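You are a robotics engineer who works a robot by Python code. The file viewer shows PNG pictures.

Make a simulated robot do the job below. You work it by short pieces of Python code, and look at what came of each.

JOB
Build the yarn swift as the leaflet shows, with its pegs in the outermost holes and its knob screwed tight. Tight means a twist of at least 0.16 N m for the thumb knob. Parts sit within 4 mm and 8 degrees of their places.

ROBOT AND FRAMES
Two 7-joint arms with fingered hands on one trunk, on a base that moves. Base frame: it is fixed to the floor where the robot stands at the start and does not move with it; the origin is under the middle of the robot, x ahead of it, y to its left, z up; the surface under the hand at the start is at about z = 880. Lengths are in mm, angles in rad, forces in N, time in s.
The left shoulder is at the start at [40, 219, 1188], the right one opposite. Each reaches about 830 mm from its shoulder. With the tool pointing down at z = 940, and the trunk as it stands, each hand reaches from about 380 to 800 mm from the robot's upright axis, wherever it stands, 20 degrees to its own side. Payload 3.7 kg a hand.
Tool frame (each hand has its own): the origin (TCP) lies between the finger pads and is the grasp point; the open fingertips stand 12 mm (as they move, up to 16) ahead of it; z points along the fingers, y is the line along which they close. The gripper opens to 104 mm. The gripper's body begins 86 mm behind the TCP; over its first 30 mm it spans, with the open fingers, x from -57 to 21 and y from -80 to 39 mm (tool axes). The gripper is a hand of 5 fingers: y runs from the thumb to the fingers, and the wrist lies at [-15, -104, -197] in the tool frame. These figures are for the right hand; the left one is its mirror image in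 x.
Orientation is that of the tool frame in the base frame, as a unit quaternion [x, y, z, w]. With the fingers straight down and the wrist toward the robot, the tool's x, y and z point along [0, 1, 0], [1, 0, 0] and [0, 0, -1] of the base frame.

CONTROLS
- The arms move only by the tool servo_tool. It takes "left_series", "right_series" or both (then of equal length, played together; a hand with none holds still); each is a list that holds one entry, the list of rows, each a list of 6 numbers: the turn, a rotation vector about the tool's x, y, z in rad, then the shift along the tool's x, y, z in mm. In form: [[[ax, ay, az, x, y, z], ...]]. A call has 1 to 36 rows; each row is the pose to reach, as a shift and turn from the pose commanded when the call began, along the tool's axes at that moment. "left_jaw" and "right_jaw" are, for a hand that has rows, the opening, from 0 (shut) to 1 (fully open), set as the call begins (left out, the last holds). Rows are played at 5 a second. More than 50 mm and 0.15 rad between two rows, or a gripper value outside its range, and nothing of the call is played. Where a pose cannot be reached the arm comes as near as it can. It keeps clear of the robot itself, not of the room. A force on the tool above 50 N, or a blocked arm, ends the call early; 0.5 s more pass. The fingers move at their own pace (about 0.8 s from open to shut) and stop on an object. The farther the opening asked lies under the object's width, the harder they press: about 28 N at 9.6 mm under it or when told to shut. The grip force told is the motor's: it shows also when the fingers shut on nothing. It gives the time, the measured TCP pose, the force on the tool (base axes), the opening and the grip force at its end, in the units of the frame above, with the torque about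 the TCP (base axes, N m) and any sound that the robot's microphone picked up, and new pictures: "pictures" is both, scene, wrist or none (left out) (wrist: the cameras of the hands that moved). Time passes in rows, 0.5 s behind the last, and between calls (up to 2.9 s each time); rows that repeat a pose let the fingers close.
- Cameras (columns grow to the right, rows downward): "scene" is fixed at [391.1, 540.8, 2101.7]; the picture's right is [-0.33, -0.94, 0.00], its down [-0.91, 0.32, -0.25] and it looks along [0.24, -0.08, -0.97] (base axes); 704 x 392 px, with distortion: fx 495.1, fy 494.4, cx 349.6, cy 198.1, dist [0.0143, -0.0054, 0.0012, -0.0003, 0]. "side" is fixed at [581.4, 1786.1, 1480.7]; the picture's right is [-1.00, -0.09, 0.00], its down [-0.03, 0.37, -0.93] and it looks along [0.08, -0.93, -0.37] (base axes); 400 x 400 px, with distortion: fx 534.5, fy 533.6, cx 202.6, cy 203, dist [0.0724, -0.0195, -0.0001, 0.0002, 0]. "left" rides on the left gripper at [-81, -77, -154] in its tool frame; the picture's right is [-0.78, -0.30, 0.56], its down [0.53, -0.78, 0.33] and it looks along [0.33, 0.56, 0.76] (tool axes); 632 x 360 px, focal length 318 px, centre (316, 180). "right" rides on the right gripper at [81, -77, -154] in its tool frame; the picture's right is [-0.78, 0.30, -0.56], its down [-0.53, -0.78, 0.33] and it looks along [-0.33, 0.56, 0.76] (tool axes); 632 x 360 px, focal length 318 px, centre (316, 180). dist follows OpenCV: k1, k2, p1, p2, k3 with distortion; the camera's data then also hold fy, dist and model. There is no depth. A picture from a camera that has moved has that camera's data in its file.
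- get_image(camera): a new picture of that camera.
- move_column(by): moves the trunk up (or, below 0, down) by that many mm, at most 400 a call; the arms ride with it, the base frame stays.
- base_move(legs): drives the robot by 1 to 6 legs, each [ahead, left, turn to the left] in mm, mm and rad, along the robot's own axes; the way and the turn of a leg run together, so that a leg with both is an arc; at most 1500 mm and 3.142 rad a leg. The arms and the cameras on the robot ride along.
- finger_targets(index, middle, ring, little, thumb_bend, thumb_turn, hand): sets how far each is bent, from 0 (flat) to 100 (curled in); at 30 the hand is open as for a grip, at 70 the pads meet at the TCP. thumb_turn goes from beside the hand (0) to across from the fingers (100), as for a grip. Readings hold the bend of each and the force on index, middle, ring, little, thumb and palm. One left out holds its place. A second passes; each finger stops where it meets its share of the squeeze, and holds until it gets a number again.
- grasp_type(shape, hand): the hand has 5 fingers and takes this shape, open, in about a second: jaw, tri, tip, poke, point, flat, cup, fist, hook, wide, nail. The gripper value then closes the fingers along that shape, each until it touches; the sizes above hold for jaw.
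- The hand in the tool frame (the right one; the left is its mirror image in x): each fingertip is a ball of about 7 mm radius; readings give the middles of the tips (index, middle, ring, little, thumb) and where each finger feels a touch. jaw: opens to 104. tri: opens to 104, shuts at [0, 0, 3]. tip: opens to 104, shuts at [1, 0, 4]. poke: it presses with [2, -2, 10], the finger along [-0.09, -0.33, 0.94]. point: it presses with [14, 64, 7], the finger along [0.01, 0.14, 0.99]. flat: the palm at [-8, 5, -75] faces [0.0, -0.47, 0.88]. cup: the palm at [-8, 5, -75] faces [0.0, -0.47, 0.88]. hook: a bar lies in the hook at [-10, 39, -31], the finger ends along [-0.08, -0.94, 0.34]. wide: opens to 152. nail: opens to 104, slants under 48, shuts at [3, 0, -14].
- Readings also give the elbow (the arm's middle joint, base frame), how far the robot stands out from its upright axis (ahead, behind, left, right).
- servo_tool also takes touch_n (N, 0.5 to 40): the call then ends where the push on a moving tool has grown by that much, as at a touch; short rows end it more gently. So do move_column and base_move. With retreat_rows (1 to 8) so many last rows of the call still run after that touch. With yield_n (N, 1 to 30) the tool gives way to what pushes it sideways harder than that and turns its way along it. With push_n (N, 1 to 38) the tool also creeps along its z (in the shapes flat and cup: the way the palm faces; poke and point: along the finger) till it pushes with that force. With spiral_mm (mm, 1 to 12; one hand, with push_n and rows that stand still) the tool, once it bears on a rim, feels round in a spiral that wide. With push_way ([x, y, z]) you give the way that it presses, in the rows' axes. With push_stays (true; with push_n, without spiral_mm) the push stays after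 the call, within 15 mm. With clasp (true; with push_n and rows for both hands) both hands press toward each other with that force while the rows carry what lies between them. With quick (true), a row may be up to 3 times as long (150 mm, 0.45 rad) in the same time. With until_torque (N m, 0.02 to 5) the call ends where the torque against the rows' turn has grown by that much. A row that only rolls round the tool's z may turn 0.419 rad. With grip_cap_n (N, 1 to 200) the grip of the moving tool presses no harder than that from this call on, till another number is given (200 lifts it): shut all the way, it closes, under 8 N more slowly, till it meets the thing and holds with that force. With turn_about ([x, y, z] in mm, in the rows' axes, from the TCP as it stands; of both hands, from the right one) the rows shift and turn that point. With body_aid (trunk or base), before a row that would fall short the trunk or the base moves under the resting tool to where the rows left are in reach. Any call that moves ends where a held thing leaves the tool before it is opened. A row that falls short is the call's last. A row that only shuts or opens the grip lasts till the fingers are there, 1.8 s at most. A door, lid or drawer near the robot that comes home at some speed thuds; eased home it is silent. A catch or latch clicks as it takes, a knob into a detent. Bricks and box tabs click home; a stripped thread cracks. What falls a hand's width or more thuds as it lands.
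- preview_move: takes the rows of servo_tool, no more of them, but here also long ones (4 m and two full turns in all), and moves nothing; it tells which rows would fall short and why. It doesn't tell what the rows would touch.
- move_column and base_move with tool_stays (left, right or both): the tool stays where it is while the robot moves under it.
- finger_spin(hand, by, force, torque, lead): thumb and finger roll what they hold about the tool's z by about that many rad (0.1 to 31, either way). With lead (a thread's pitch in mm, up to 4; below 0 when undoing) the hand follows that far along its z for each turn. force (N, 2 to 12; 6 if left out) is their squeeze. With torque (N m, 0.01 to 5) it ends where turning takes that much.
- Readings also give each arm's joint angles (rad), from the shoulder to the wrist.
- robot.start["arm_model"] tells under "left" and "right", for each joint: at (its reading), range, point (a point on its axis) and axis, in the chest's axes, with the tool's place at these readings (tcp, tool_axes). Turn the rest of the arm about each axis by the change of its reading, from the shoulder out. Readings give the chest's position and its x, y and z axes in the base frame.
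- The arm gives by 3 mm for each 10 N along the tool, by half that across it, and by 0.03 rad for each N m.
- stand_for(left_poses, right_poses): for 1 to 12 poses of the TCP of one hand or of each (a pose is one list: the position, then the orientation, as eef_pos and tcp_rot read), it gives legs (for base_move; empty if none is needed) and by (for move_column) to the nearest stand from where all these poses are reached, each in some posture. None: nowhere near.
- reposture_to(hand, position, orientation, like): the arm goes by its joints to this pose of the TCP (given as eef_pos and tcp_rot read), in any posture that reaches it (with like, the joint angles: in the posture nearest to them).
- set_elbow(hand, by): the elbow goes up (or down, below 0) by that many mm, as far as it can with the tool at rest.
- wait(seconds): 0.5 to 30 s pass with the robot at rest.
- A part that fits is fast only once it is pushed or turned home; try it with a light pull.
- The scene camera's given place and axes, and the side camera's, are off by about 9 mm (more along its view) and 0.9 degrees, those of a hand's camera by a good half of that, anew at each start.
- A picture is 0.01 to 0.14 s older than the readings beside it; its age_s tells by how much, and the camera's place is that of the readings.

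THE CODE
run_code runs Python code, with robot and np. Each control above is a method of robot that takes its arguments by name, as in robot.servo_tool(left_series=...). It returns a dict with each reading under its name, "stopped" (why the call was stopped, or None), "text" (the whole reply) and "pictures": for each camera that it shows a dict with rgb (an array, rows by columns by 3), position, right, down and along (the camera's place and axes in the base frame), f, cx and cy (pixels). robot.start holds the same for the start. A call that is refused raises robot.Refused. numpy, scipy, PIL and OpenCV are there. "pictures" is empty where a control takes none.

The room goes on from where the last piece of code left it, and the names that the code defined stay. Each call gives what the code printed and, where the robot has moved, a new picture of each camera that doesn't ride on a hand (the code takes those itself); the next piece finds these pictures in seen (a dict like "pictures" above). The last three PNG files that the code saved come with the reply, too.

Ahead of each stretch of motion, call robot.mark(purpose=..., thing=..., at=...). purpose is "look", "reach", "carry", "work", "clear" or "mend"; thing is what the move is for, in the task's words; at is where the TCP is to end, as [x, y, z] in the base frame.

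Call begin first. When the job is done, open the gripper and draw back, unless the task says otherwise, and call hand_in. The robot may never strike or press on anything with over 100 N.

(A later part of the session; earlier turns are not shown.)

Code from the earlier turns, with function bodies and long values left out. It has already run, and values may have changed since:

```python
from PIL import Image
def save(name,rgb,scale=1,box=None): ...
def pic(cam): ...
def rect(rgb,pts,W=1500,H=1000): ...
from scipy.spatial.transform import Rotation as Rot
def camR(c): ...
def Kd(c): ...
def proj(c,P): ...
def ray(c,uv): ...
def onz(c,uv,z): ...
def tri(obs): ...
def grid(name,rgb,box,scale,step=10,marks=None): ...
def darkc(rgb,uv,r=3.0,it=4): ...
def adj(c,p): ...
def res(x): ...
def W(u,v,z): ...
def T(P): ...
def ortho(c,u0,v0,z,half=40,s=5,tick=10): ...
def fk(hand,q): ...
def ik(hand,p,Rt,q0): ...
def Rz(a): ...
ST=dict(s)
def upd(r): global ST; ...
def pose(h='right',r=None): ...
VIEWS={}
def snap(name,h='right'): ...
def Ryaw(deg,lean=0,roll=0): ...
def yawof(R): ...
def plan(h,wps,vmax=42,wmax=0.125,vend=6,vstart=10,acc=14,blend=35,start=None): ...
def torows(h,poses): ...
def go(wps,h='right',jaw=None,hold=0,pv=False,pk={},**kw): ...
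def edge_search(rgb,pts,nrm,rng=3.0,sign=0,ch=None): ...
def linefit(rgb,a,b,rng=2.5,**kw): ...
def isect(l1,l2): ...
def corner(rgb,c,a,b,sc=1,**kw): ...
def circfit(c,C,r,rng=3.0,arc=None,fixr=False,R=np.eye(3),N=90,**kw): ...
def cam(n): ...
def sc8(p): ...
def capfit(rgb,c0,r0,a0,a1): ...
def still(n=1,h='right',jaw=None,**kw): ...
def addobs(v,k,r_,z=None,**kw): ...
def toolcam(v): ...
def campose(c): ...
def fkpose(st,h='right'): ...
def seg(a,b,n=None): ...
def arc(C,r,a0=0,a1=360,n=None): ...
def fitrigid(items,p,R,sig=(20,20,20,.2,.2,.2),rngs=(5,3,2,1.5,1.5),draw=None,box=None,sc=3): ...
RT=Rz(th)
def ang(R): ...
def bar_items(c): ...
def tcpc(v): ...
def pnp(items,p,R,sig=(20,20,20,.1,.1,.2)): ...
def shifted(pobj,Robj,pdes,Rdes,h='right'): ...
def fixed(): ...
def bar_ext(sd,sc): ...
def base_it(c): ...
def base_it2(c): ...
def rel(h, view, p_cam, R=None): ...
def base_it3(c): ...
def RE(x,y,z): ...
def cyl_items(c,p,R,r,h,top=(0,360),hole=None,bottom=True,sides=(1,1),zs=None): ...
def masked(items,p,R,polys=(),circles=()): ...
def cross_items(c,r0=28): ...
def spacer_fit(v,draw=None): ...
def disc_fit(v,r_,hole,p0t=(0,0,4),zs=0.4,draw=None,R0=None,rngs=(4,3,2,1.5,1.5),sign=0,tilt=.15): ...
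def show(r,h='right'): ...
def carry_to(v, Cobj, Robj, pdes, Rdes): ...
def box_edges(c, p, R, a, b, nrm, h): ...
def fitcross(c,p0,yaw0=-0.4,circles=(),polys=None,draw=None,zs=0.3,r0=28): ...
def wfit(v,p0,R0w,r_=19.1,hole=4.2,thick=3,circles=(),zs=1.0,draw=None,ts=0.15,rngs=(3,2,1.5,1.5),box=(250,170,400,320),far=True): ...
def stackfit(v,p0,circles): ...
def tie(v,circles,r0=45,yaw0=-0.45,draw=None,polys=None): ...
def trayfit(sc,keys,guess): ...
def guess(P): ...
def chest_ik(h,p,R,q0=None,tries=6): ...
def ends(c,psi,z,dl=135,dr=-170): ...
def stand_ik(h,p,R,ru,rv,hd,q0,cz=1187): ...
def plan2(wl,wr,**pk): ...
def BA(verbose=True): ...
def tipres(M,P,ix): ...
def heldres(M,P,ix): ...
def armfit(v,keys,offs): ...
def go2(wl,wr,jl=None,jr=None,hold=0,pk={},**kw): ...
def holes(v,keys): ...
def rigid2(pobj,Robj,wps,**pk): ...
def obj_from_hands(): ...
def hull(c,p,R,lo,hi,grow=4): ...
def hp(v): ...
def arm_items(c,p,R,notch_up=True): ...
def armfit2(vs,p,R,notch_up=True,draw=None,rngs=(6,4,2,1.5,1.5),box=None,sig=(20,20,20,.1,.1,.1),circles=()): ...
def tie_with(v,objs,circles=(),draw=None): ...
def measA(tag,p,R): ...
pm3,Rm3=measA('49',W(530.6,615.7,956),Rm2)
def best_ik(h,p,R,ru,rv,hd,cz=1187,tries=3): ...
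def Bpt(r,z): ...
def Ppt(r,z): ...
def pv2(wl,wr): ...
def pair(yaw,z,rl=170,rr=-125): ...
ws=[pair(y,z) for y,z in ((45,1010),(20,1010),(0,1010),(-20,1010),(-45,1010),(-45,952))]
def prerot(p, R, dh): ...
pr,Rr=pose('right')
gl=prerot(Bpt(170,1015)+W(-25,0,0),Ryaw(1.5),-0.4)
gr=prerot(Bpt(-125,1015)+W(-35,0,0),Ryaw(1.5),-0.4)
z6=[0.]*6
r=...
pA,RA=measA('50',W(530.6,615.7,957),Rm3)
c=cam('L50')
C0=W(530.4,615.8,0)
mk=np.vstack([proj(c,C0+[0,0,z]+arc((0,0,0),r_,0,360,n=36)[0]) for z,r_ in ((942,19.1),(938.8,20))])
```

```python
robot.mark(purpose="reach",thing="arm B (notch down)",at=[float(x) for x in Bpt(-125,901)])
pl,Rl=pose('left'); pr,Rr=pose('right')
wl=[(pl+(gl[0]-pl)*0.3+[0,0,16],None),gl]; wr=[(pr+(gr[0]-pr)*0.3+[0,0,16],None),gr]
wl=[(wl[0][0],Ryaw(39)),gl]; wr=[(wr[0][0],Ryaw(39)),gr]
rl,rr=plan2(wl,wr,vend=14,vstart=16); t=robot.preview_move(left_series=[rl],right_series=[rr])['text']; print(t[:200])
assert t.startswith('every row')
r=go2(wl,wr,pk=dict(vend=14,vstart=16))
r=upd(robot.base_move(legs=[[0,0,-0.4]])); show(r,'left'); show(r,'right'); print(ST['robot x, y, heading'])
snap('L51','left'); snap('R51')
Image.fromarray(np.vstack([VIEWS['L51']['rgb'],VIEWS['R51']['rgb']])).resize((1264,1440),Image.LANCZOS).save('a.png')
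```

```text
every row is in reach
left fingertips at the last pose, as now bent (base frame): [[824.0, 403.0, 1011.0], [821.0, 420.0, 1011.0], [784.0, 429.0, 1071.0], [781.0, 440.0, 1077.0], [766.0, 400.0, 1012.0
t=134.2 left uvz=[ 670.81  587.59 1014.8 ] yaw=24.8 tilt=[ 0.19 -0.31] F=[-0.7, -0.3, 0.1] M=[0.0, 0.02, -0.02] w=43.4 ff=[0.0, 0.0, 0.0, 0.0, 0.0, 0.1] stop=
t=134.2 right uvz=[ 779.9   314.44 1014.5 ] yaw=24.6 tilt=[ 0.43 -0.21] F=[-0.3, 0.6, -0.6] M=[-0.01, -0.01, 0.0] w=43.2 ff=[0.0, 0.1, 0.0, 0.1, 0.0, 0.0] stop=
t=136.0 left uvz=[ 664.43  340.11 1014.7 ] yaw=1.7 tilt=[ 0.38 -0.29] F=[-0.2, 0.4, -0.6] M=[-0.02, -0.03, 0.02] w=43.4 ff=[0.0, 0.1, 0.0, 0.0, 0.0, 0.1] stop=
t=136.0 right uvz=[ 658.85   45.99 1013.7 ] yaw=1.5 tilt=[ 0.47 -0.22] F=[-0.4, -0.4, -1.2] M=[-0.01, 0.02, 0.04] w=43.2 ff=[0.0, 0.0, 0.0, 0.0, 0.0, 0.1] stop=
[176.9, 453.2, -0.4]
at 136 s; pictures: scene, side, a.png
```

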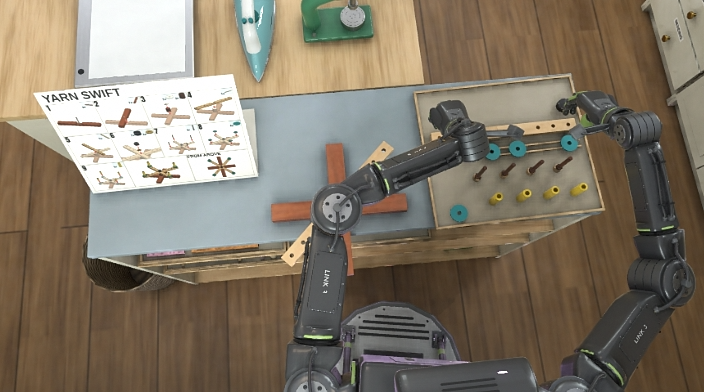

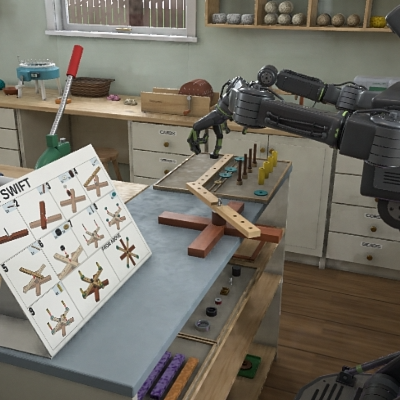

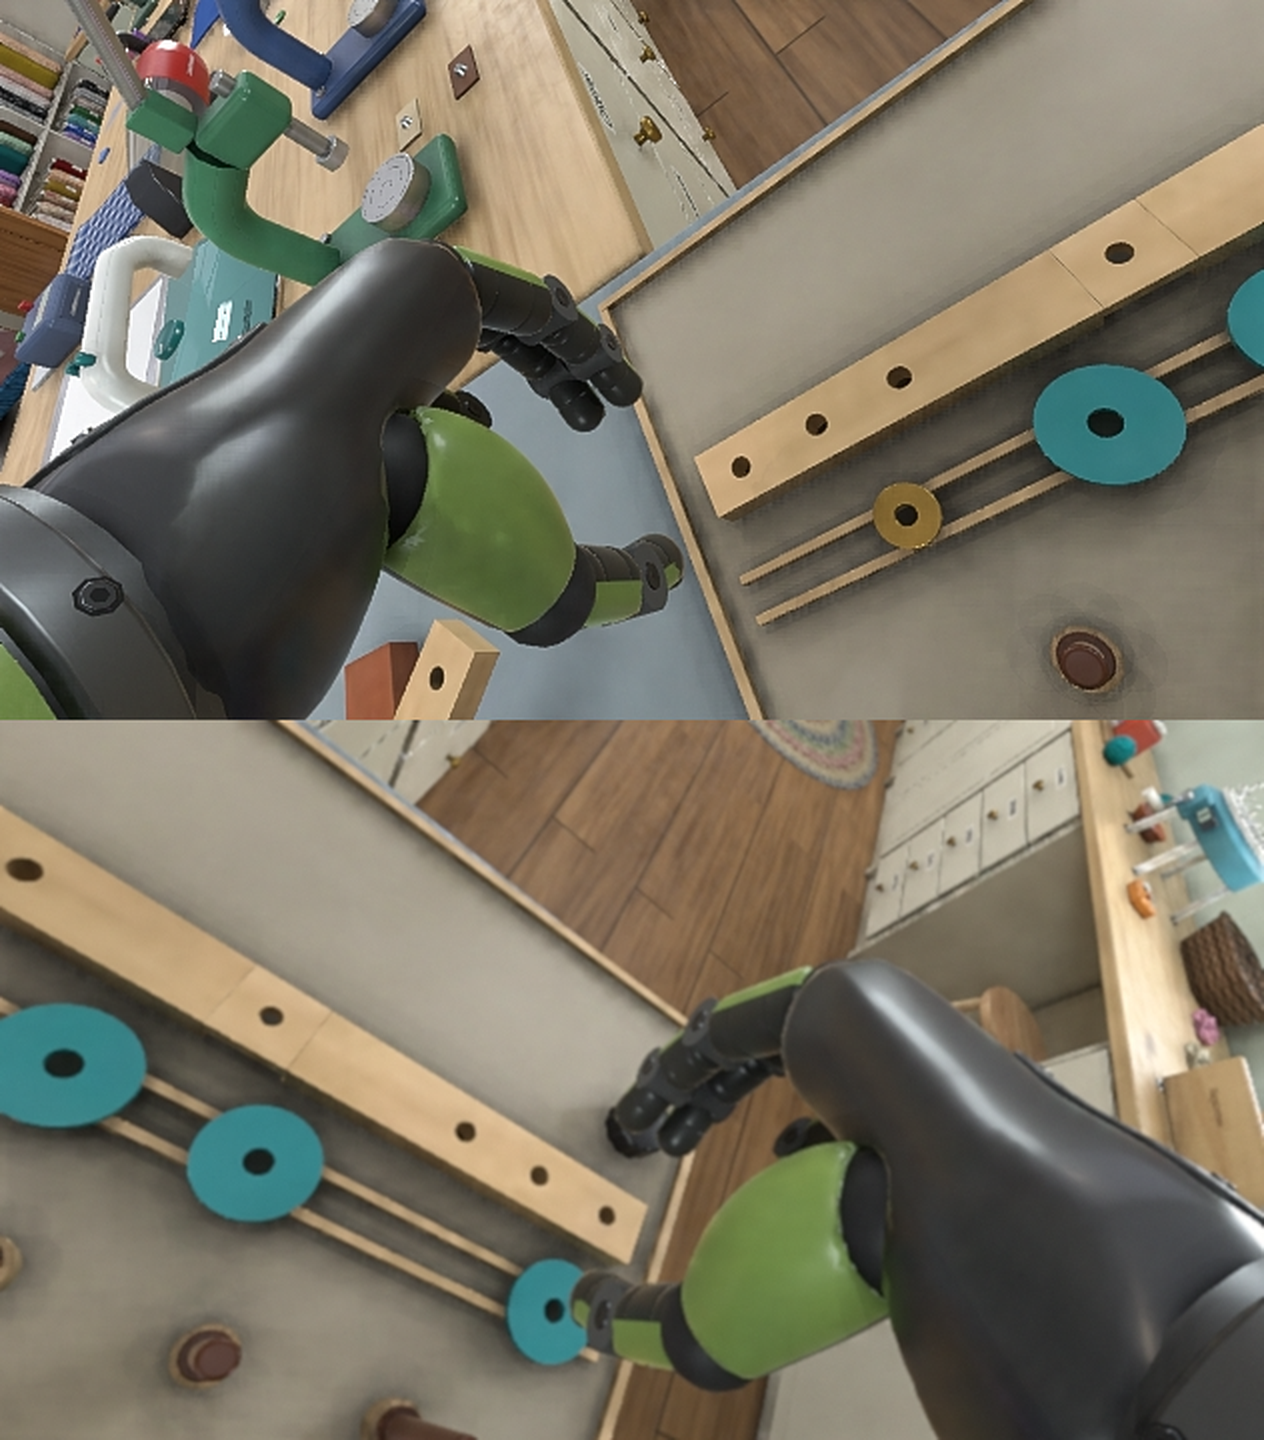

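```python
RB0=RT@Rot.from_euler('Z',1.5,degrees=True).as_matrix()
fb={}
for v in ('L51','R51'):
    fb[v]=armfit2([v],W(692.2,171.2,904.5),RB0,notch_up=False,rngs=(8,5,3,2,1.5),draw='a.png' if v[0]=='L' else 'b.png',box=(300,0,632,360) if v[0]=='L' else (0,0,400,360))
    print(T(tcpc(v)[0]),T(VIEWS[v]['tcp']))
```

```text
['L51'] arm [693.4  170.83 902.69] yaw,about-y,about-x [ 1.17 -0.04  0.23] [0.15 0.11 0.39] hole bottom [693.41 170.89 886.69] [0.0, -0.08, 0.01, -0.1, 0.38, -0.08, -0.06, -0.15, 0.29]
[ 664.13  340.4  1013.63] [ 664.43  340.11 1014.7 ]
['R51'] arm [693.34 170.84 905.45] yaw,about-y,about-x [ 1.28 -0.74  0.18] [0.09 0.09 0.17] hole bottom [693.55 170.89 889.45] [0.02, -0.01, -0.07, 0.43, -0.0, -0.4, -0.37, -0.35, -0.13, -0.17]
[ 658.78   47.   1015.66] [ 658.85   45.99 1013.7 ]
at 136 s; pictures: a.png, b.png
```

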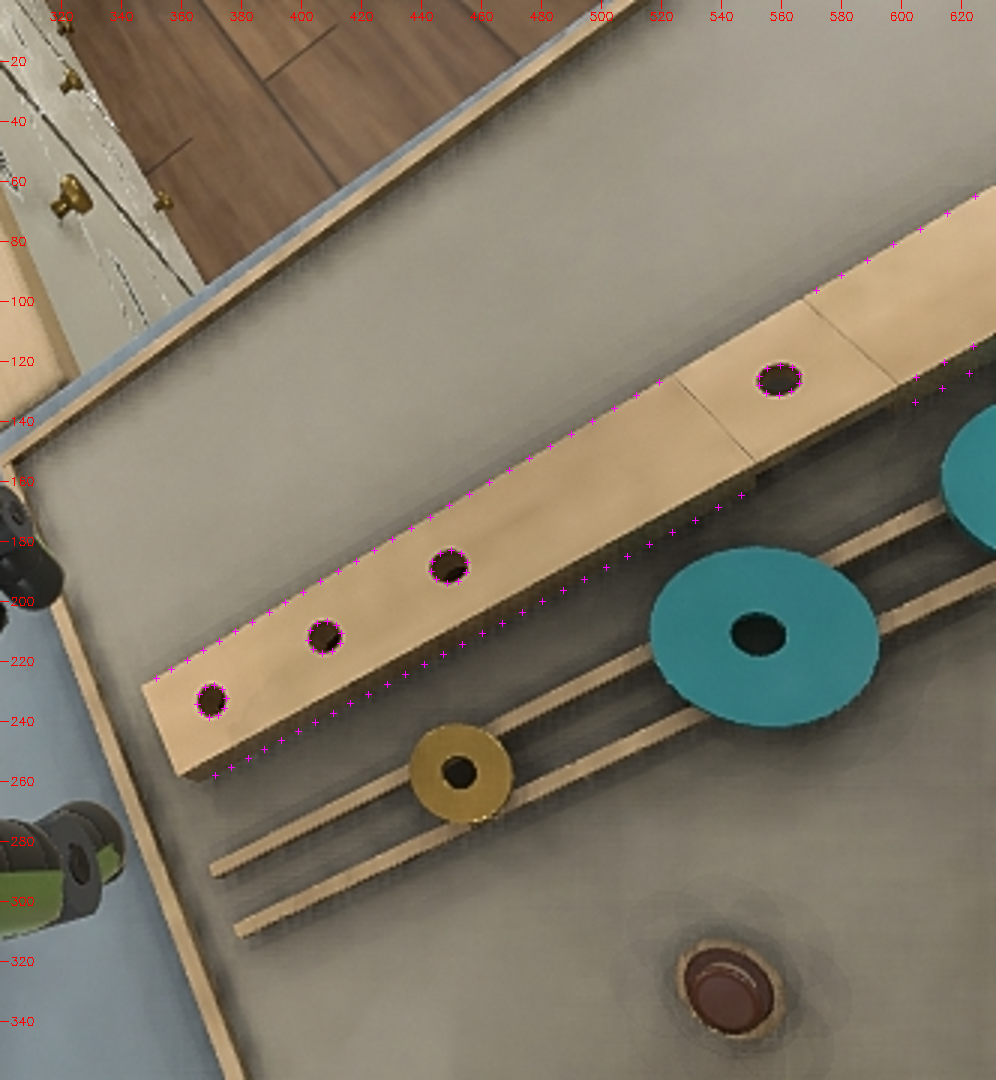

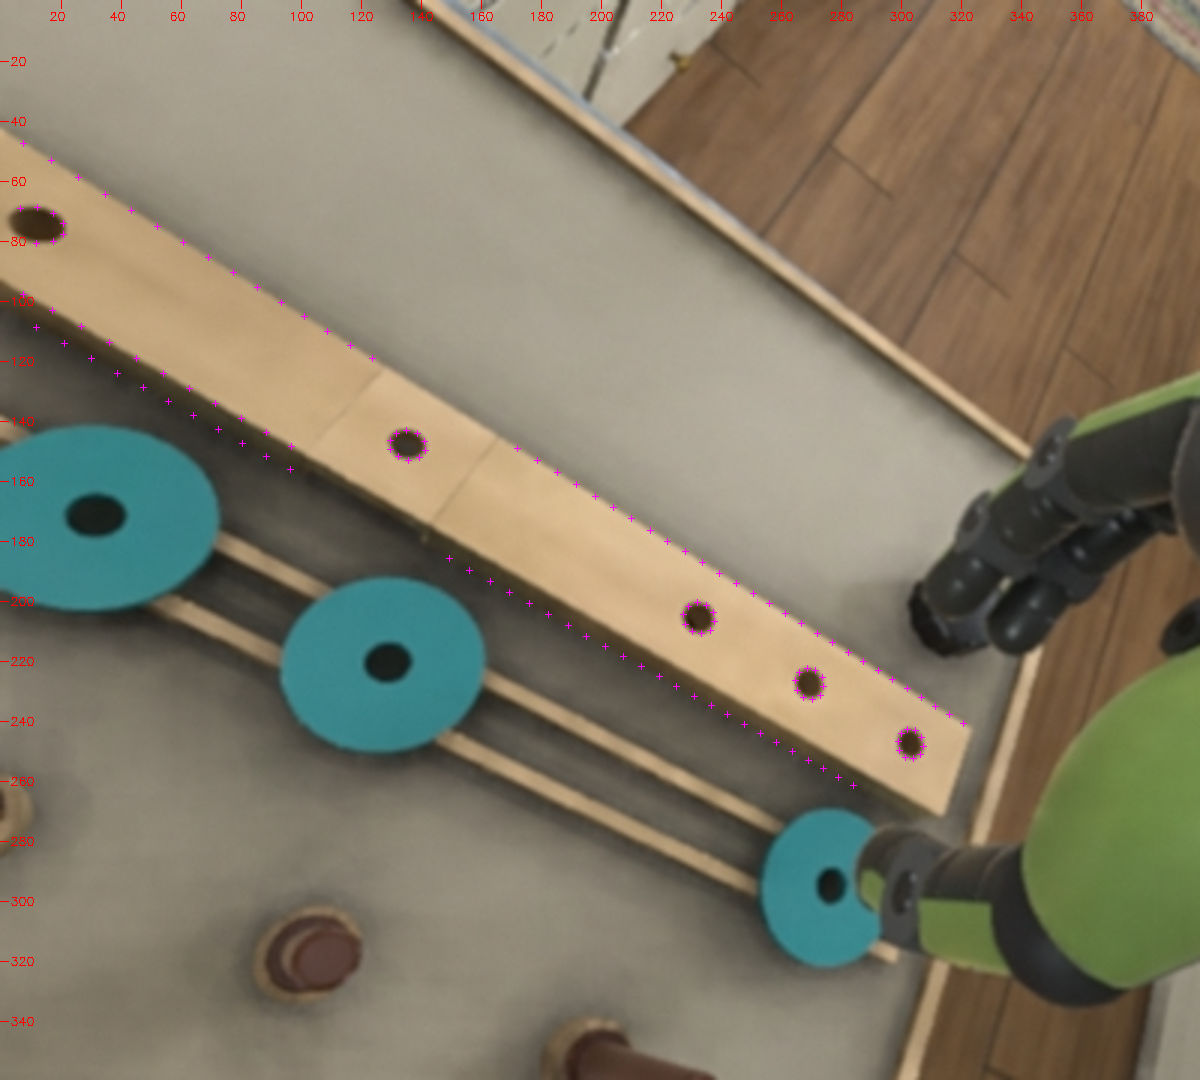

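```python
def bgoal(v,h,r_,dz,fit,xo=1.2):
    p,R=fit; g=p+R@np.array([xo,r_,0]); g[2]=(p+R@[0,r_*0.6,0])[2]+dz
    return rel(h,v,g)
gL=bgoal('L51','left',170,18,fb['L51']); gR=bgoal('R51','right',-123,18,fb['R51']); print(T(gL),T(gR))
r=go2([(gL+[0,0,30],Ryaw(1.3)),(gL,None)],[(gR+[0,0,30],Ryaw(1.3)),(gR,None)],jl=0.37,jr=0.37,pk=dict(vend=7))
snap('L52','left'); snap('R52')
for v in ('L52','R52'):
    fb[v]=armfit2([v],W(693.3,170.8,904.3),RB0,notch_up=False,rngs=(8,5,3,2,1.5))
    print(T(tcpc(v)[0]),T(VIEWS[v]['tcp']),fb[v][1].T@(tcpc(v)[0]-fb[v][0]))
print(ST['left_fingertips'],ST['right_fingertips'])
Image.fromarray(np.vstack([VIEWS['L52']['rgb'],VIEWS['R52']['rgb']])).resize((1264,1440),Image.LANCZOS).save('a.png')
```

```text
[691.43 340.52 922.18] [697.36  46.88 921.26]
t=138.0 left uvz=[692.15 340.65 922.2 ] yaw=1.2 tilt=[-0.11 -0.23] F=[-0.2, -0.3, -0.1] M=[-0.03, 0.02, 0.0] w=39.2 ff=[0.0, 0.0, 0.0, 0.1, 0.1, 0.1] stop=
t=138.0 right uvz=[698.34  45.28 921.6 ] yaw=1.6 tilt=[0. 0.] F=[0.1, 0.1, -0.8] M=[-0.03, -0.01, 0.02] w=38.9 ff=[0.0, 0.0, 0.0, 0.0, 0.0, 0.0] stop=
['L52'] arm [692.55 172.9  903.49] yaw,about-y,about-x [ 1.11 -0.07  0.09] [0.09 0.08 0.22] hole bottom [692.57 172.93 887.49] [-0.08, 0.02, 0.13, 0.04, 0.04, 0.02, 0.54]
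[689.84 342.13 922.37] [692.15 340.65 922.2 ] [  0.61 169.28  18.62]
['R52'] arm [693.41 171.59 902.87] yaw,about-y,about-x [ 1.2  -0.34  0.1 ] [0.11 0.06 0.24] hole bottom [693.51 171.62 886.87] [-0.04, -0.04, 0.02, 0.14, -0.03, 0.03, -0.12, -0.07, 0.12]
[697.98  48.4  921.03] [698.34  45.28 921.6 ] [   2.09 -123.23   18.37]
[[-9.5, 26.4, 4.3], [9.7, 25.9, 4.1], [24.8, -6.5, -55.6], [35.6, -7.8, -61.5], [-0.4, -27.5, 3.0]] [[9.2, 27.0, 4.4], [-9.7, 26.5, 3.9], [-25.0, -6.9, -56.0], [-36.6, -7.4, -60.3], [-0.4, -27.0, 3.1]]
at 138 s; pictures: scene, side, a.png
```

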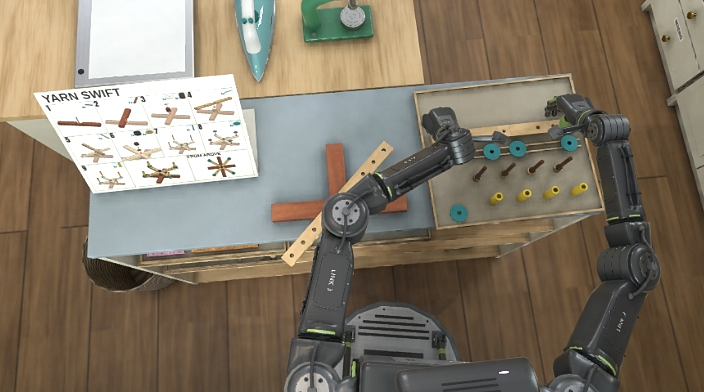

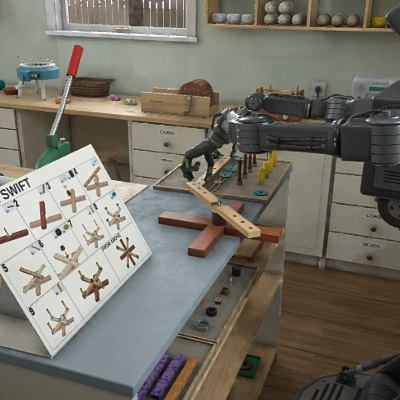

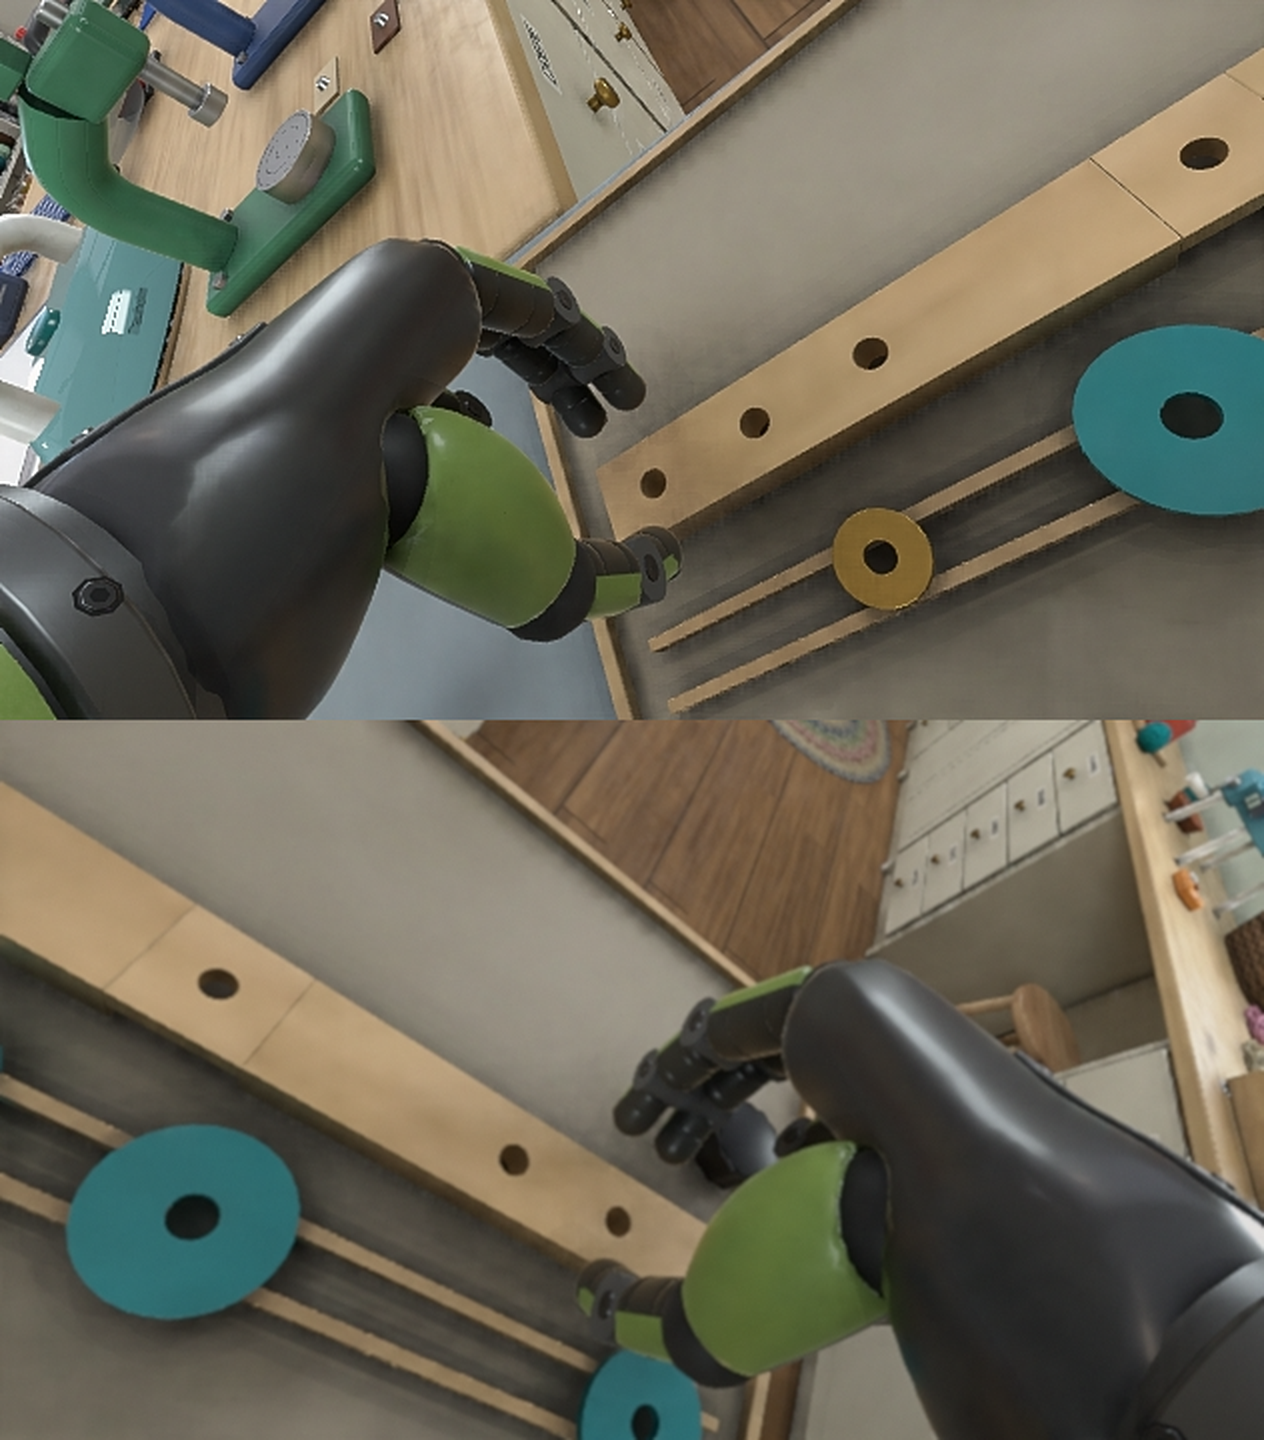

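```python
pl,Rl=pose('left'); pr,Rr=pose('right')
r=go2([(pl+W(0.3,0,-21.8),None)],[(pr+W(-0.5,0,-21.5),None)],pk=dict(vmax=5,vstart=5,vend=4),touch_n=3)
assert not r['stopped']
r=upd(robot.servo_tool(left_series=[[z6]],right_series=[[z6]],left_jaw=0,right_jaw=0,grip_cap_n=12)); show(r,'left'); show(r,'right')
snap('L53','left'); snap('R53')
for v in ('L53','R53'):
    fb[v]=armfit2([v],W(693.3,171.5,903.8),RB0,notch_up=False,rngs=(8,5,3,2,1.5))
    print(fb[v][1].T@(tcpc(v)[0]-fb[v][0]))
Image.fromarray(np.vstack([VIEWS['L53']['rgb'],VIEWS['R53']['rgb']])).resize((1264,1440),Image.LANCZOS).save('a.png')
```

```text
t=139.5 left uvz=[690.88 341.15 901.9 ] yaw=1.2 tilt=[-0.11 -0.23] F=[-0.7, -0.5, -0.8] M=[-0.02, -0.03, 0.01] w=39.2 ff=[0.0, 0.1, 0.0, 0.0, 0.1, 0.0] stop=
t=139.5 right uvz=[697.1   46.93 902.1 ] yaw=1.6 tilt=[0. 0.] F=[0.0, -0.1, -0.6] M=[0.03, 0.02, 0.0] w=38.9 ff=[0.0, 0.1, 0.1, 0.1, 0.1, 0.0] stop=
t=141.0 left uvz=[691.76 340.55 900.7 ] yaw=1.2 tilt=[-0.11 -0.23] F=[-0.02, 0.14, 0.28] M=[0.02, -0.03, -0.01] w=27.7 ff=[6.5, 5.4, 0.1, 0.1, 11.8, 0.0] stop=
    left_touch: [[-8.2, 15.4, 4.6], [7.9, 15.6, 2.5], -, -, [0.3, -17.1, 2.9]]
t=141.0 right uvz=[697.24  47.17 901.7 ] yaw=1.6 tilt=[0. 0.] F=[-0.08, -0.24, 0.19] M=[0.0, -0.02, 0.02] w=27.9 ff=[5.1, 5.7, 0.0, 0.0, 11.1, 0.0] stop=
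    right_touch: [[8.3, 15.7, 3.9], [-8.6, 14.9, 4.2], -, -, [-0.2, -17.3, 2.8]]
['L53'] arm [694.35 170.36 903.33] yaw,about-y,about-x [ 1.03 -0.23  0.18] [0.09 0.07 0.19] hole bottom [694.41 170.41 887.33] [-0.09, 0.02, 0.12, 0.04, 0.07, 0.12, 0.39]
[  0.84 169.13  -2.95]
['R53'] arm [694.11 171.46 904.57] yaw,about-y,about-x [ 1.06 -0.44 -0.01] [0.11 0.06 0.21] hole bottom [694.24 171.46 888.57] [-0.02, -0.09, 0.05, 0.18, -0.02, 0.04, -0.07, -0.09, 0.2]
[   1.62 -122.61   -2.73]
at 141 s; pictures: scene, side, a.png
```

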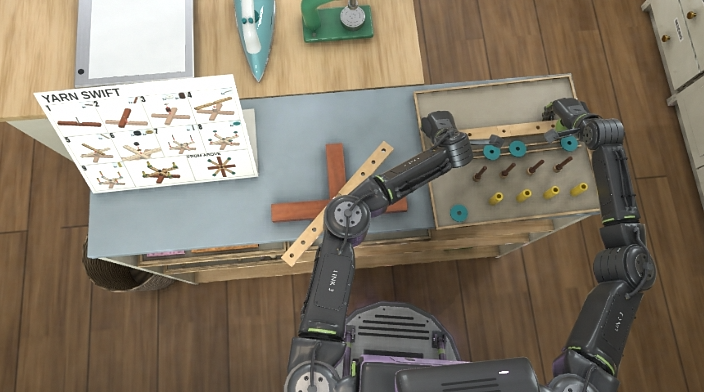

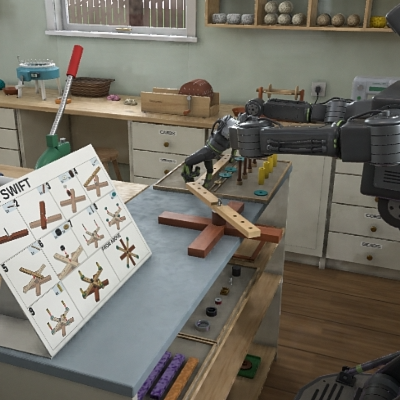

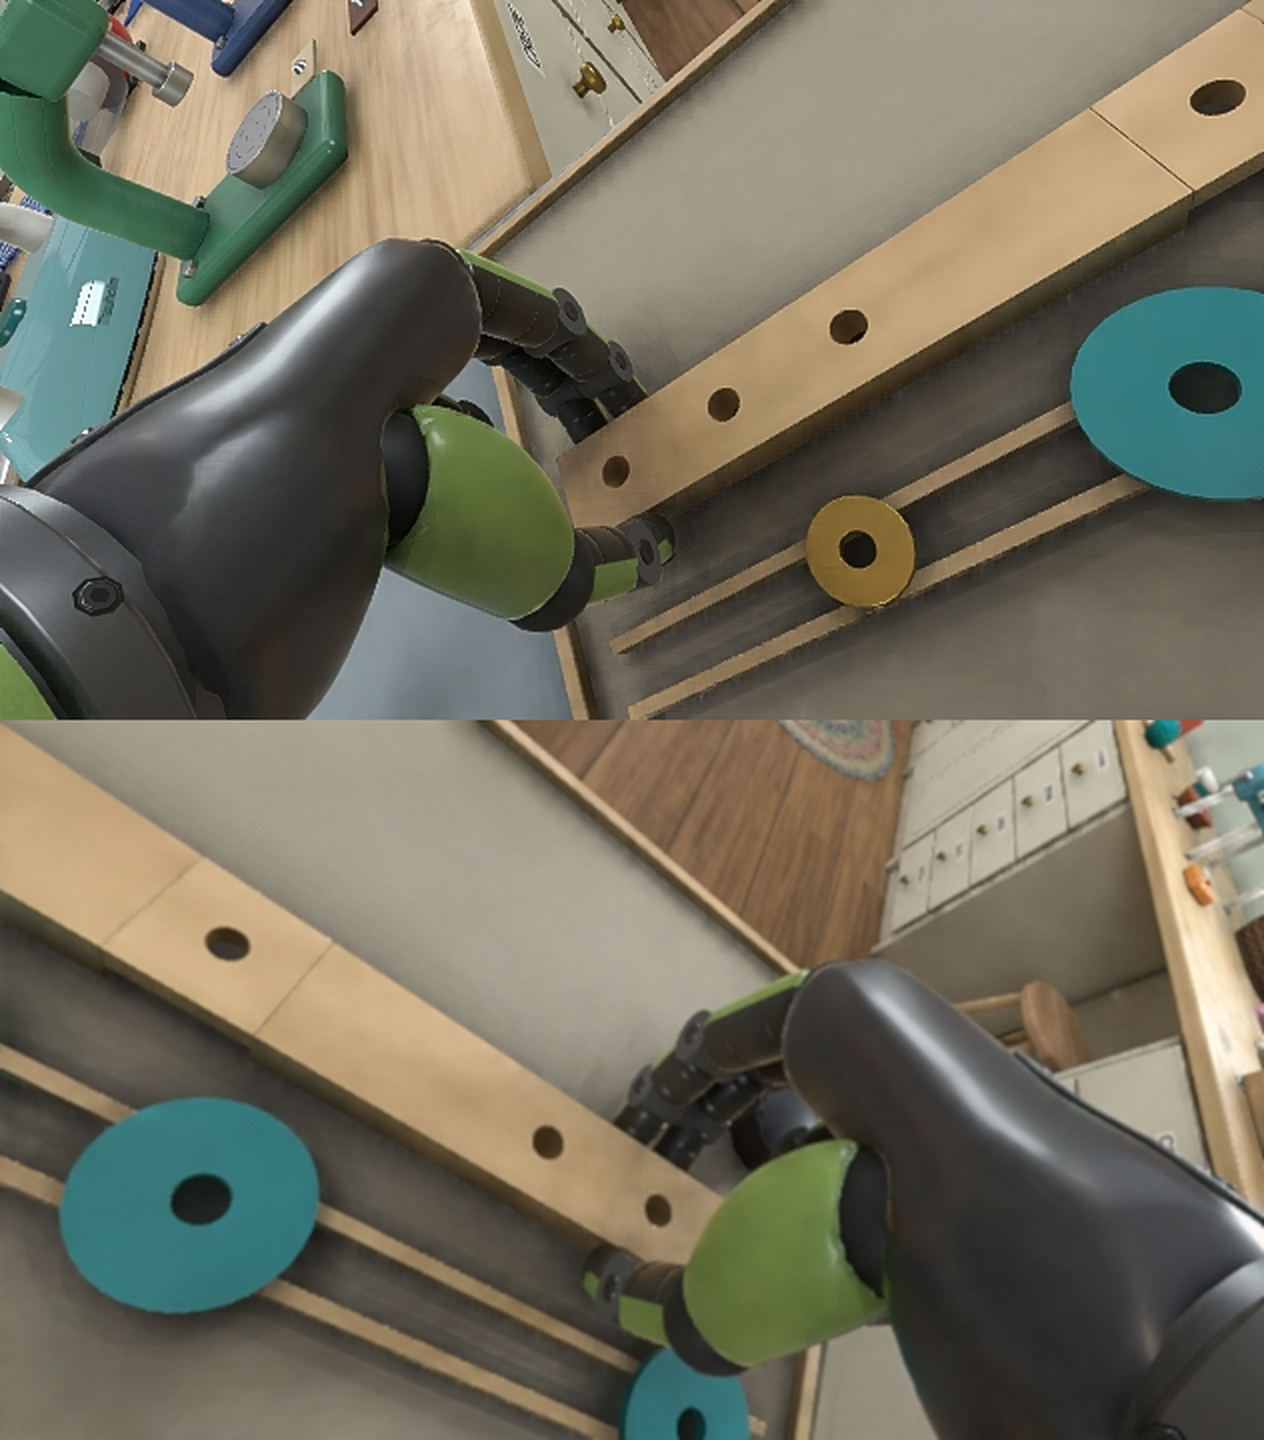

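```python
pl,Rl=pose('left'); pr,Rr=pose('right')
RBz=lambda y:RT@Rot.from_euler('Z',y,degrees=True).as_matrix()
Rb=RBz(1.1); pb=0.42*(pl-Rb@[0.84,169.13,-2.95])+0.58*(pr-Rb@[1.62,-122.6,-2.73]); print(T(pb))
g=prerot(W(548,600,1012),RBz(-41),0.4); print(T(g[0]),ang(g[1]))
wps=[(pb+[0,0,40],Rb),(pb+W(-8,6,106),Rb),g]
a=rigid2(pb,Rb,wps,vmax=34,wmax=0.105,vstart=6,vend=10,acc=11,blend=30)
t=robot.preview_move(**a)['text']; print(len(a['left_series'][0]),t[:300])
assert t.startswith('every row')
robot.mark(purpose="carry",thing="arm B (notch down) crosswise onto the bolt",at=[float(x) for x in Ppt(-123,955)])
r=upd(robot.servo_tool(**a)); show(r,'left'); show(r,'right')
assert not r['stopped'] and r['left_width']>20 and r['right_width']>20
r=upd(robot.base_move(legs=[[0,0,0.4]])); show(r,'left'); show(r,'right'); print(ST['robot x, y, heading'])
snap('L54','left'); snap('R54')
Image.fromarray(np.vstack([VIEWS['L54']['rgb'],VIEWS['R54']['rgb']])).resize((1264,1440),Image.LANCZOS).save('a.png')
```

```text
[693.64 170.44 904.1 ]
[ 555.11  400.68 1012.  ] [  0.     0.   -63.92]
17 every row is in reach
left fingertips at the last pose, as now bent (base frame): [[797.0, 265.0, 1005.0], [814.0, 267.0, 1006.0], [825.0, 297.0, 1070.0], [836.0, 301.0, 1076.0], [798.0, 307.0, 1006.0]]
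right fingertips at the last pose, as now bent (base frame): [[528.0, 208.0, 1003.0], [512.0, 204
t=145.6 left uvz=[ 707.95  473.84 1007.4 ] yaw=-63.8 tilt=[-0.09 -0.24] F=[-0.1, 0.3, -0.6] M=[0.03, -0.01, 0.02] w=26.6 ff=[5.9, 5.5, 0.0, 0.0, 11.4, 0.0] stop=
    left_touch: [[-9.2, 14.7, 3.3], [9.8, 14.7, 4.0], -, -, [0.8, -16.9, 3.1]]
t=145.6 right uvz=[ 445.06  343.83 1007.6 ] yaw=-63.7 tilt=[-0.14  0.22] F=[0.1, 0.8, -0.5] M=[0.04, -0.06, -0.01] w=27.1 ff=[4.1, 6.5, 0.0, 0.1, 10.6, 0.0] stop=
    right_touch: [[8.1, 15.0, 4.2], [-9.2, 14.8, 3.7], -, -, [-0.7, -16.8, 3.0]]
t=147.4 left uvz=[ 659.49  728.03 1008.7 ] yaw=-40.8 tilt=[-0.18 -0.18] F=[0.4, 0.3, -0.8] M=[0.01, -0.01, -0.05] w=26.7 ff=[5.7, 6.1, 0.0, 0.0, 12.0, 0.0] stop=
    left_touch: [[-8.7, 14.9, 3.9], [8.1, 15.0, 3.8], -, -, [-0.2, -16.5, 3.2]]
t=147.4 right uvz=[ 466.21  506.33 1007.4 ] yaw=-40.8 tilt=[-0.14  0.07] F=[-1.1, -0.9, 0.4] M=[0.03, -0.03, -0.01] w=27.1 ff=[4.2, 6.4, 0.0, 0.0, 10.6, 0.0] stop=
    right_touch: [[8.5, 14.7, 4.2], [-9.2, 14.7, 3.4], -, -, [-0.1, -18.1, 3.2]]
[178.0, 443.4, -0.008]
at 147 s; pictures: scene, side, a.png
```

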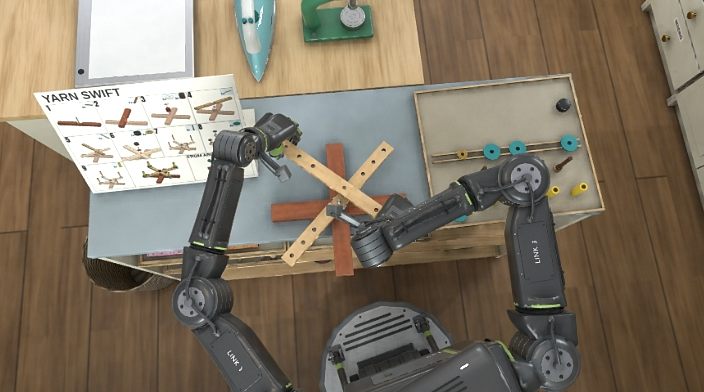

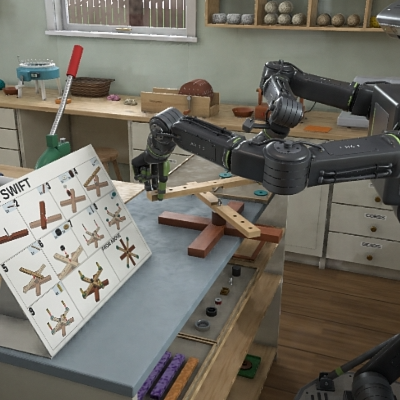

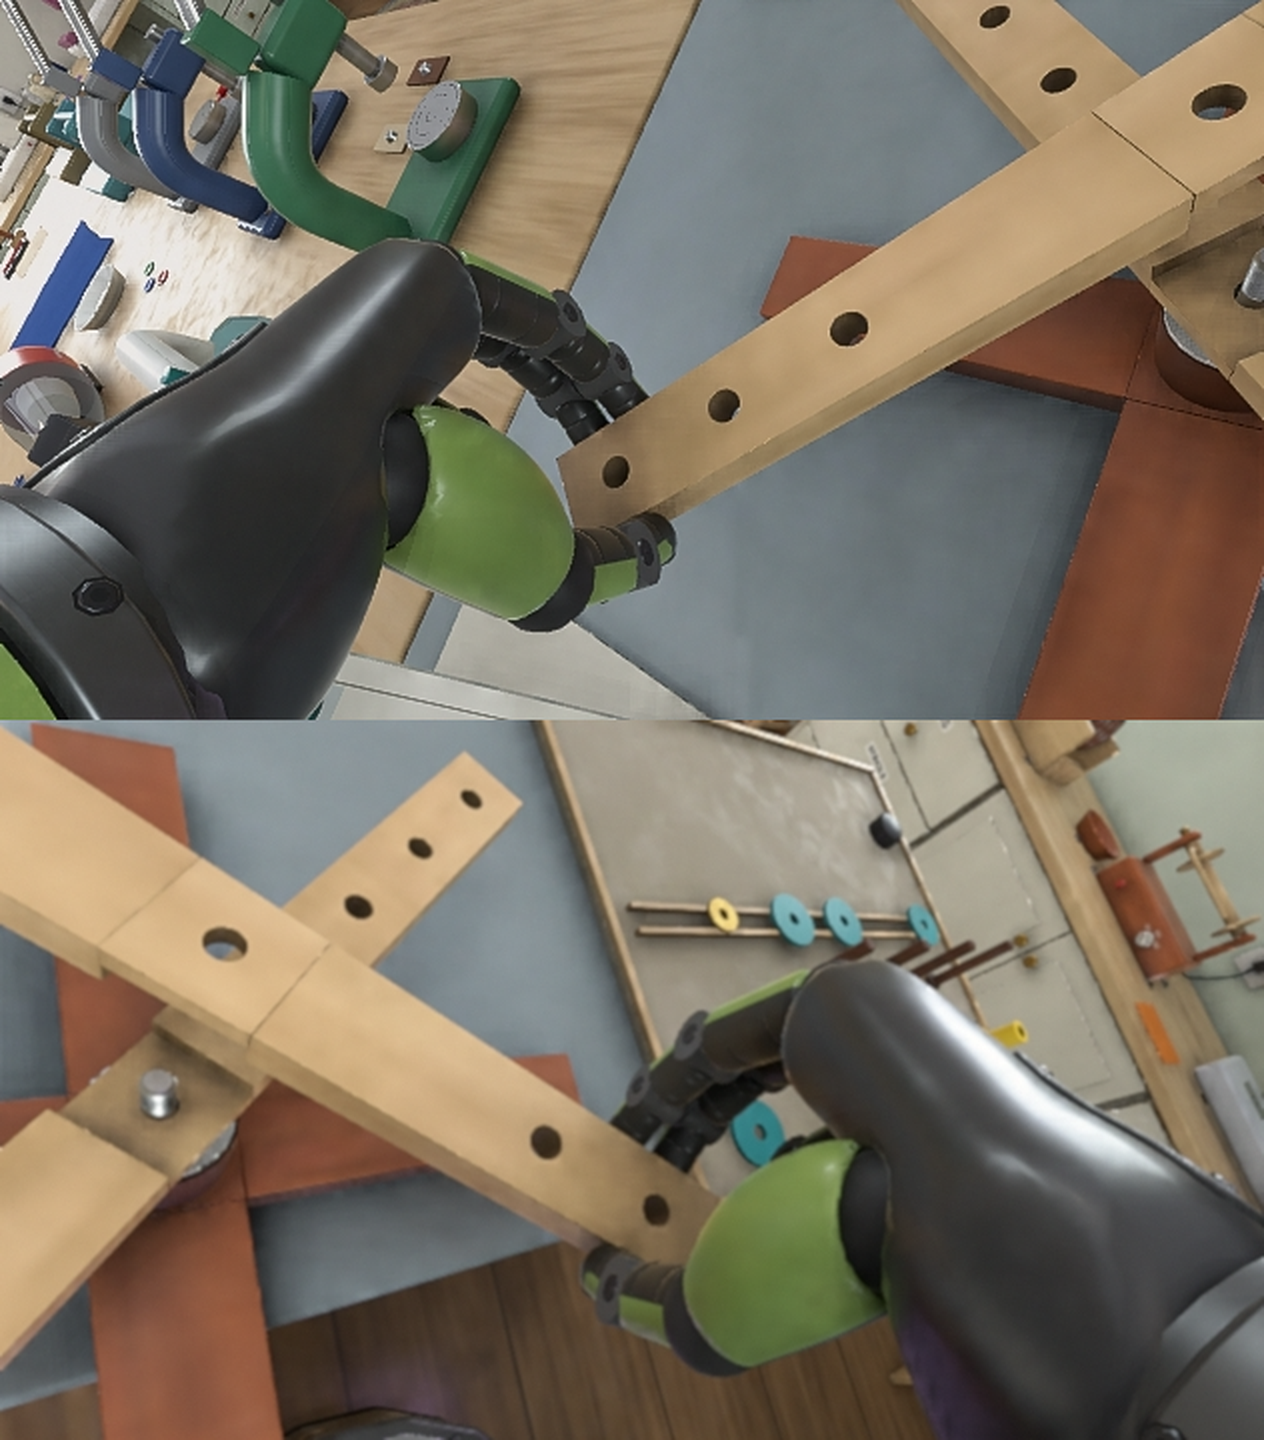

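```python
def armfit3(v,p,R,notch_up,others,rngs=(4,2,1.5,1.5),draw=None,box=None,circles=(),sig=(20,20,20,.1,.1,.1)):
    c=cam(v); polys=[hp(v)]+[hull(c,q,Q,(-18,-192,-17),(18,192,1)) for q,Q in others]
    its=masked(arm_items(c,p,R,notch_up),p,R,polys,circles)
    p,R,sdv,er=fitrigid(its,p,R,sig=sig,rngs=rngs,draw=draw,box=box)
    e=np.degrees(Rot.from_matrix(RT.T@R).as_euler('ZYX')); print(v,'A' if notch_up else 'B',T(p),'yaw,y,x',e,sdv[:3],er); return p,R
def measB(tag,p,R,sn=True):
    if sn: snap('L'+tag,'left'); snap('R'+tag)
    out={}
    for v in ('L'+tag,'R'+tag):
        tie_with(v,[(p,R),(pA,RA)])
        b=armfit3(v,p,R,False,[],rngs=(6,4,2,1.5,1.5))
        try: a_=armfit3(v,pA,RA,True,[b],rngs=(3,2,1.5,1.5),sig=(2,2,1,.02,.02,.05))
        except Exception as e: a_=None; print('A fit failed',e)
        out[v[0]]=(b,a_)
    return out
pl,Rl=pose('left'); pr,Rr=pose('right')
Rb=RBz(-41.2); pb=0.42*(pl-Rb@[0.84,169.13,-2.95])+0.58*(pr-Rb@[1.62,-122.6,-2.73]); print(T(pb))
o=measB('54',pb,Rb,sn=False)
```

```text
[ 546.47  600.35 1010.77]
cross [530.71 615.17 901.12] [-0.   -0.   -0.24] [0.07 0.16 0.25] [0.12, -0.19, 0.14, 0.21, -0.07]
L54 shift [-0.31  0.83  0.88]
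L54 B [ 548.16  601.04 1010.52] yaw,y,x [-41.15   0.2    0.35] [0.05 0.1  0.18] [-0.07, 0.01, 0.03, -0.01, 0.02, 0.08, 0.36]
L54 A [530.63 615.44 956.53] yaw,y,x [44.61  0.05 -0.33] [0.12 0.28 0.62] [-0.38, -0.05, -0.04, 0.13, -0.07, -0.02, 0.23]
cross [532.51 617.02 899.5 ] [-0.   -0.   -0.43] [0.1  0.04 0.3 ] [-0.04, -0.03, None, 0.09, -0.17, 1.46, 0.0, 0.3]
R54 shift [-2.11 -1.02  2.5 ]
R54 B [ 544.31  600.73 1012.1 ] yaw,y,x [-41.1    0.38   0.41] [0.1  0.07 0.2 ] [-0.04, 0.03, 0.24, 0.07, -0.01, -0.03, -0.03, -0.07, 0.29]
R54 A [529.52 613.93 954.07] yaw,y,x [44.65 -7.87 -0.42] [0.19 0.11 0.51] [0.02, -0.09, 0.0, 0.14, -0.37, -0.28, -0.27, 0.6, 0.61]
at 147 s; pictures: none, as the robot has not moved
```

```python
pb=W(547.0,600.9,1011.0); Rb=RT@Rot.from_euler('ZYX',[-41.13,0.2,0.35],degrees=True).as_matrix()
pd_=W(530.4,615.8,988); Rd=RBz(-45.35)
a=rigid2(pb,Rb,[(W(533,613.5,1000),RBz(-44.6)),(pd_,Rd)],vmax=14,wmax=0.05,vstart=7,vend=4,acc=5,blend=6)
t=robot.preview_move(**a)['text']; print(len(a['left_series'][0]),t[:100])
assert t.startswith('every row')
r=upd(robot.servo_tool(**a)); show(r,'left'); show(r,'right')
o=measB('55',pd_,Rd)
Image.fromarray(np.vstack([VIEWS['L55']['rgb'],VIEWS['R55']['rgb']])).resize((1264,1440),Image.LANCZOS).save('a.png')
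```

```text
5 every row is in reach
left fingertips at the last pose, as now bent (base frame): [[815.0, 531.0, 98
t=148.9 left uvz=[651.15 733.65 983.9 ] yaw=-44.8 tilt=[-0.26 -0.78] F=[-0.7, -0.2, -0.1] M=[0.01, 0.02, -0.06] w=27.2 ff=[5.4, 5.2, 0.1, 0.0, 10.9, 0.1] stop=
    left_touch: [[-7.7, 13.8, 3.8], [9.6, 15.3, 2.9], -, -, [-0.4, -17.4, 3.0]]
t=148.9 right uvz=[443.48 527.18 984.8 ] yaw=-44.9 tilt=[-0.6 -0.4] F=[0.6, 0.0, 0.0] M=[0.01, -0.01, -0.01] w=27.1 ff=[4.1, 6.3, 0.0, 0.0, 10.4, 0.0] stop=
    right_touch: [[8.5, 14.6, 4.4], [-9.8, 15.6, 4.8], -, -, [-0.8, -17.3, 2.8]]
cross [528.99 616.45 901.51] [ 0.   -0.   -0.47] [0.05 0.16 0.21] [0.46, 0.46, -0.38, 0.38, 0.05, -0.03, 0.36]
L55 shift [ 1.41 -0.45  0.49]
L55 B [532.06 616.19 987.35] yaw,y,x [-45.25  -0.41  -0.24] [0.05 0.11 0.19] [-0.05, 0.02, 0.04, 0.05, -0.05, 0.09, 0.43]
L55 A [530.74 614.96 956.68] yaw,y,x [44.81  0.09 -0.51] [0.09 0.29 0.53] [-0.16, 0.03, 0.01, -0.06, 0.18, 0.04, -0.07]
cross [528.03 617.04 901.18] [ 0.01  0.01 -0.39] [0.11 0.07 0.2 ] [-0.06, 0.14, -0.08, 0.03, 0.08, -0.24, -0.01]
R55 shift [ 2.37 -1.04  0.82]
R55 B [531.76 616.2  988.02] yaw,y,x [-45.12  -0.26  -0.15] [0.09 0.07 0.2 ] [-0.04, 0.05, 0.05, -0.0, 0.0, 0.01, -0.13, -0.09, 0.13]
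R55 A [530.42 615.42 958.19] yaw,y,x [44.82 -0.9   0.11] [0.22 0.1  0.43] [0.01, -0.04, -0.08, 1.7, -0.34, -0.32, -0.08]
at 149 s; pictures: scene, side, a.png
```

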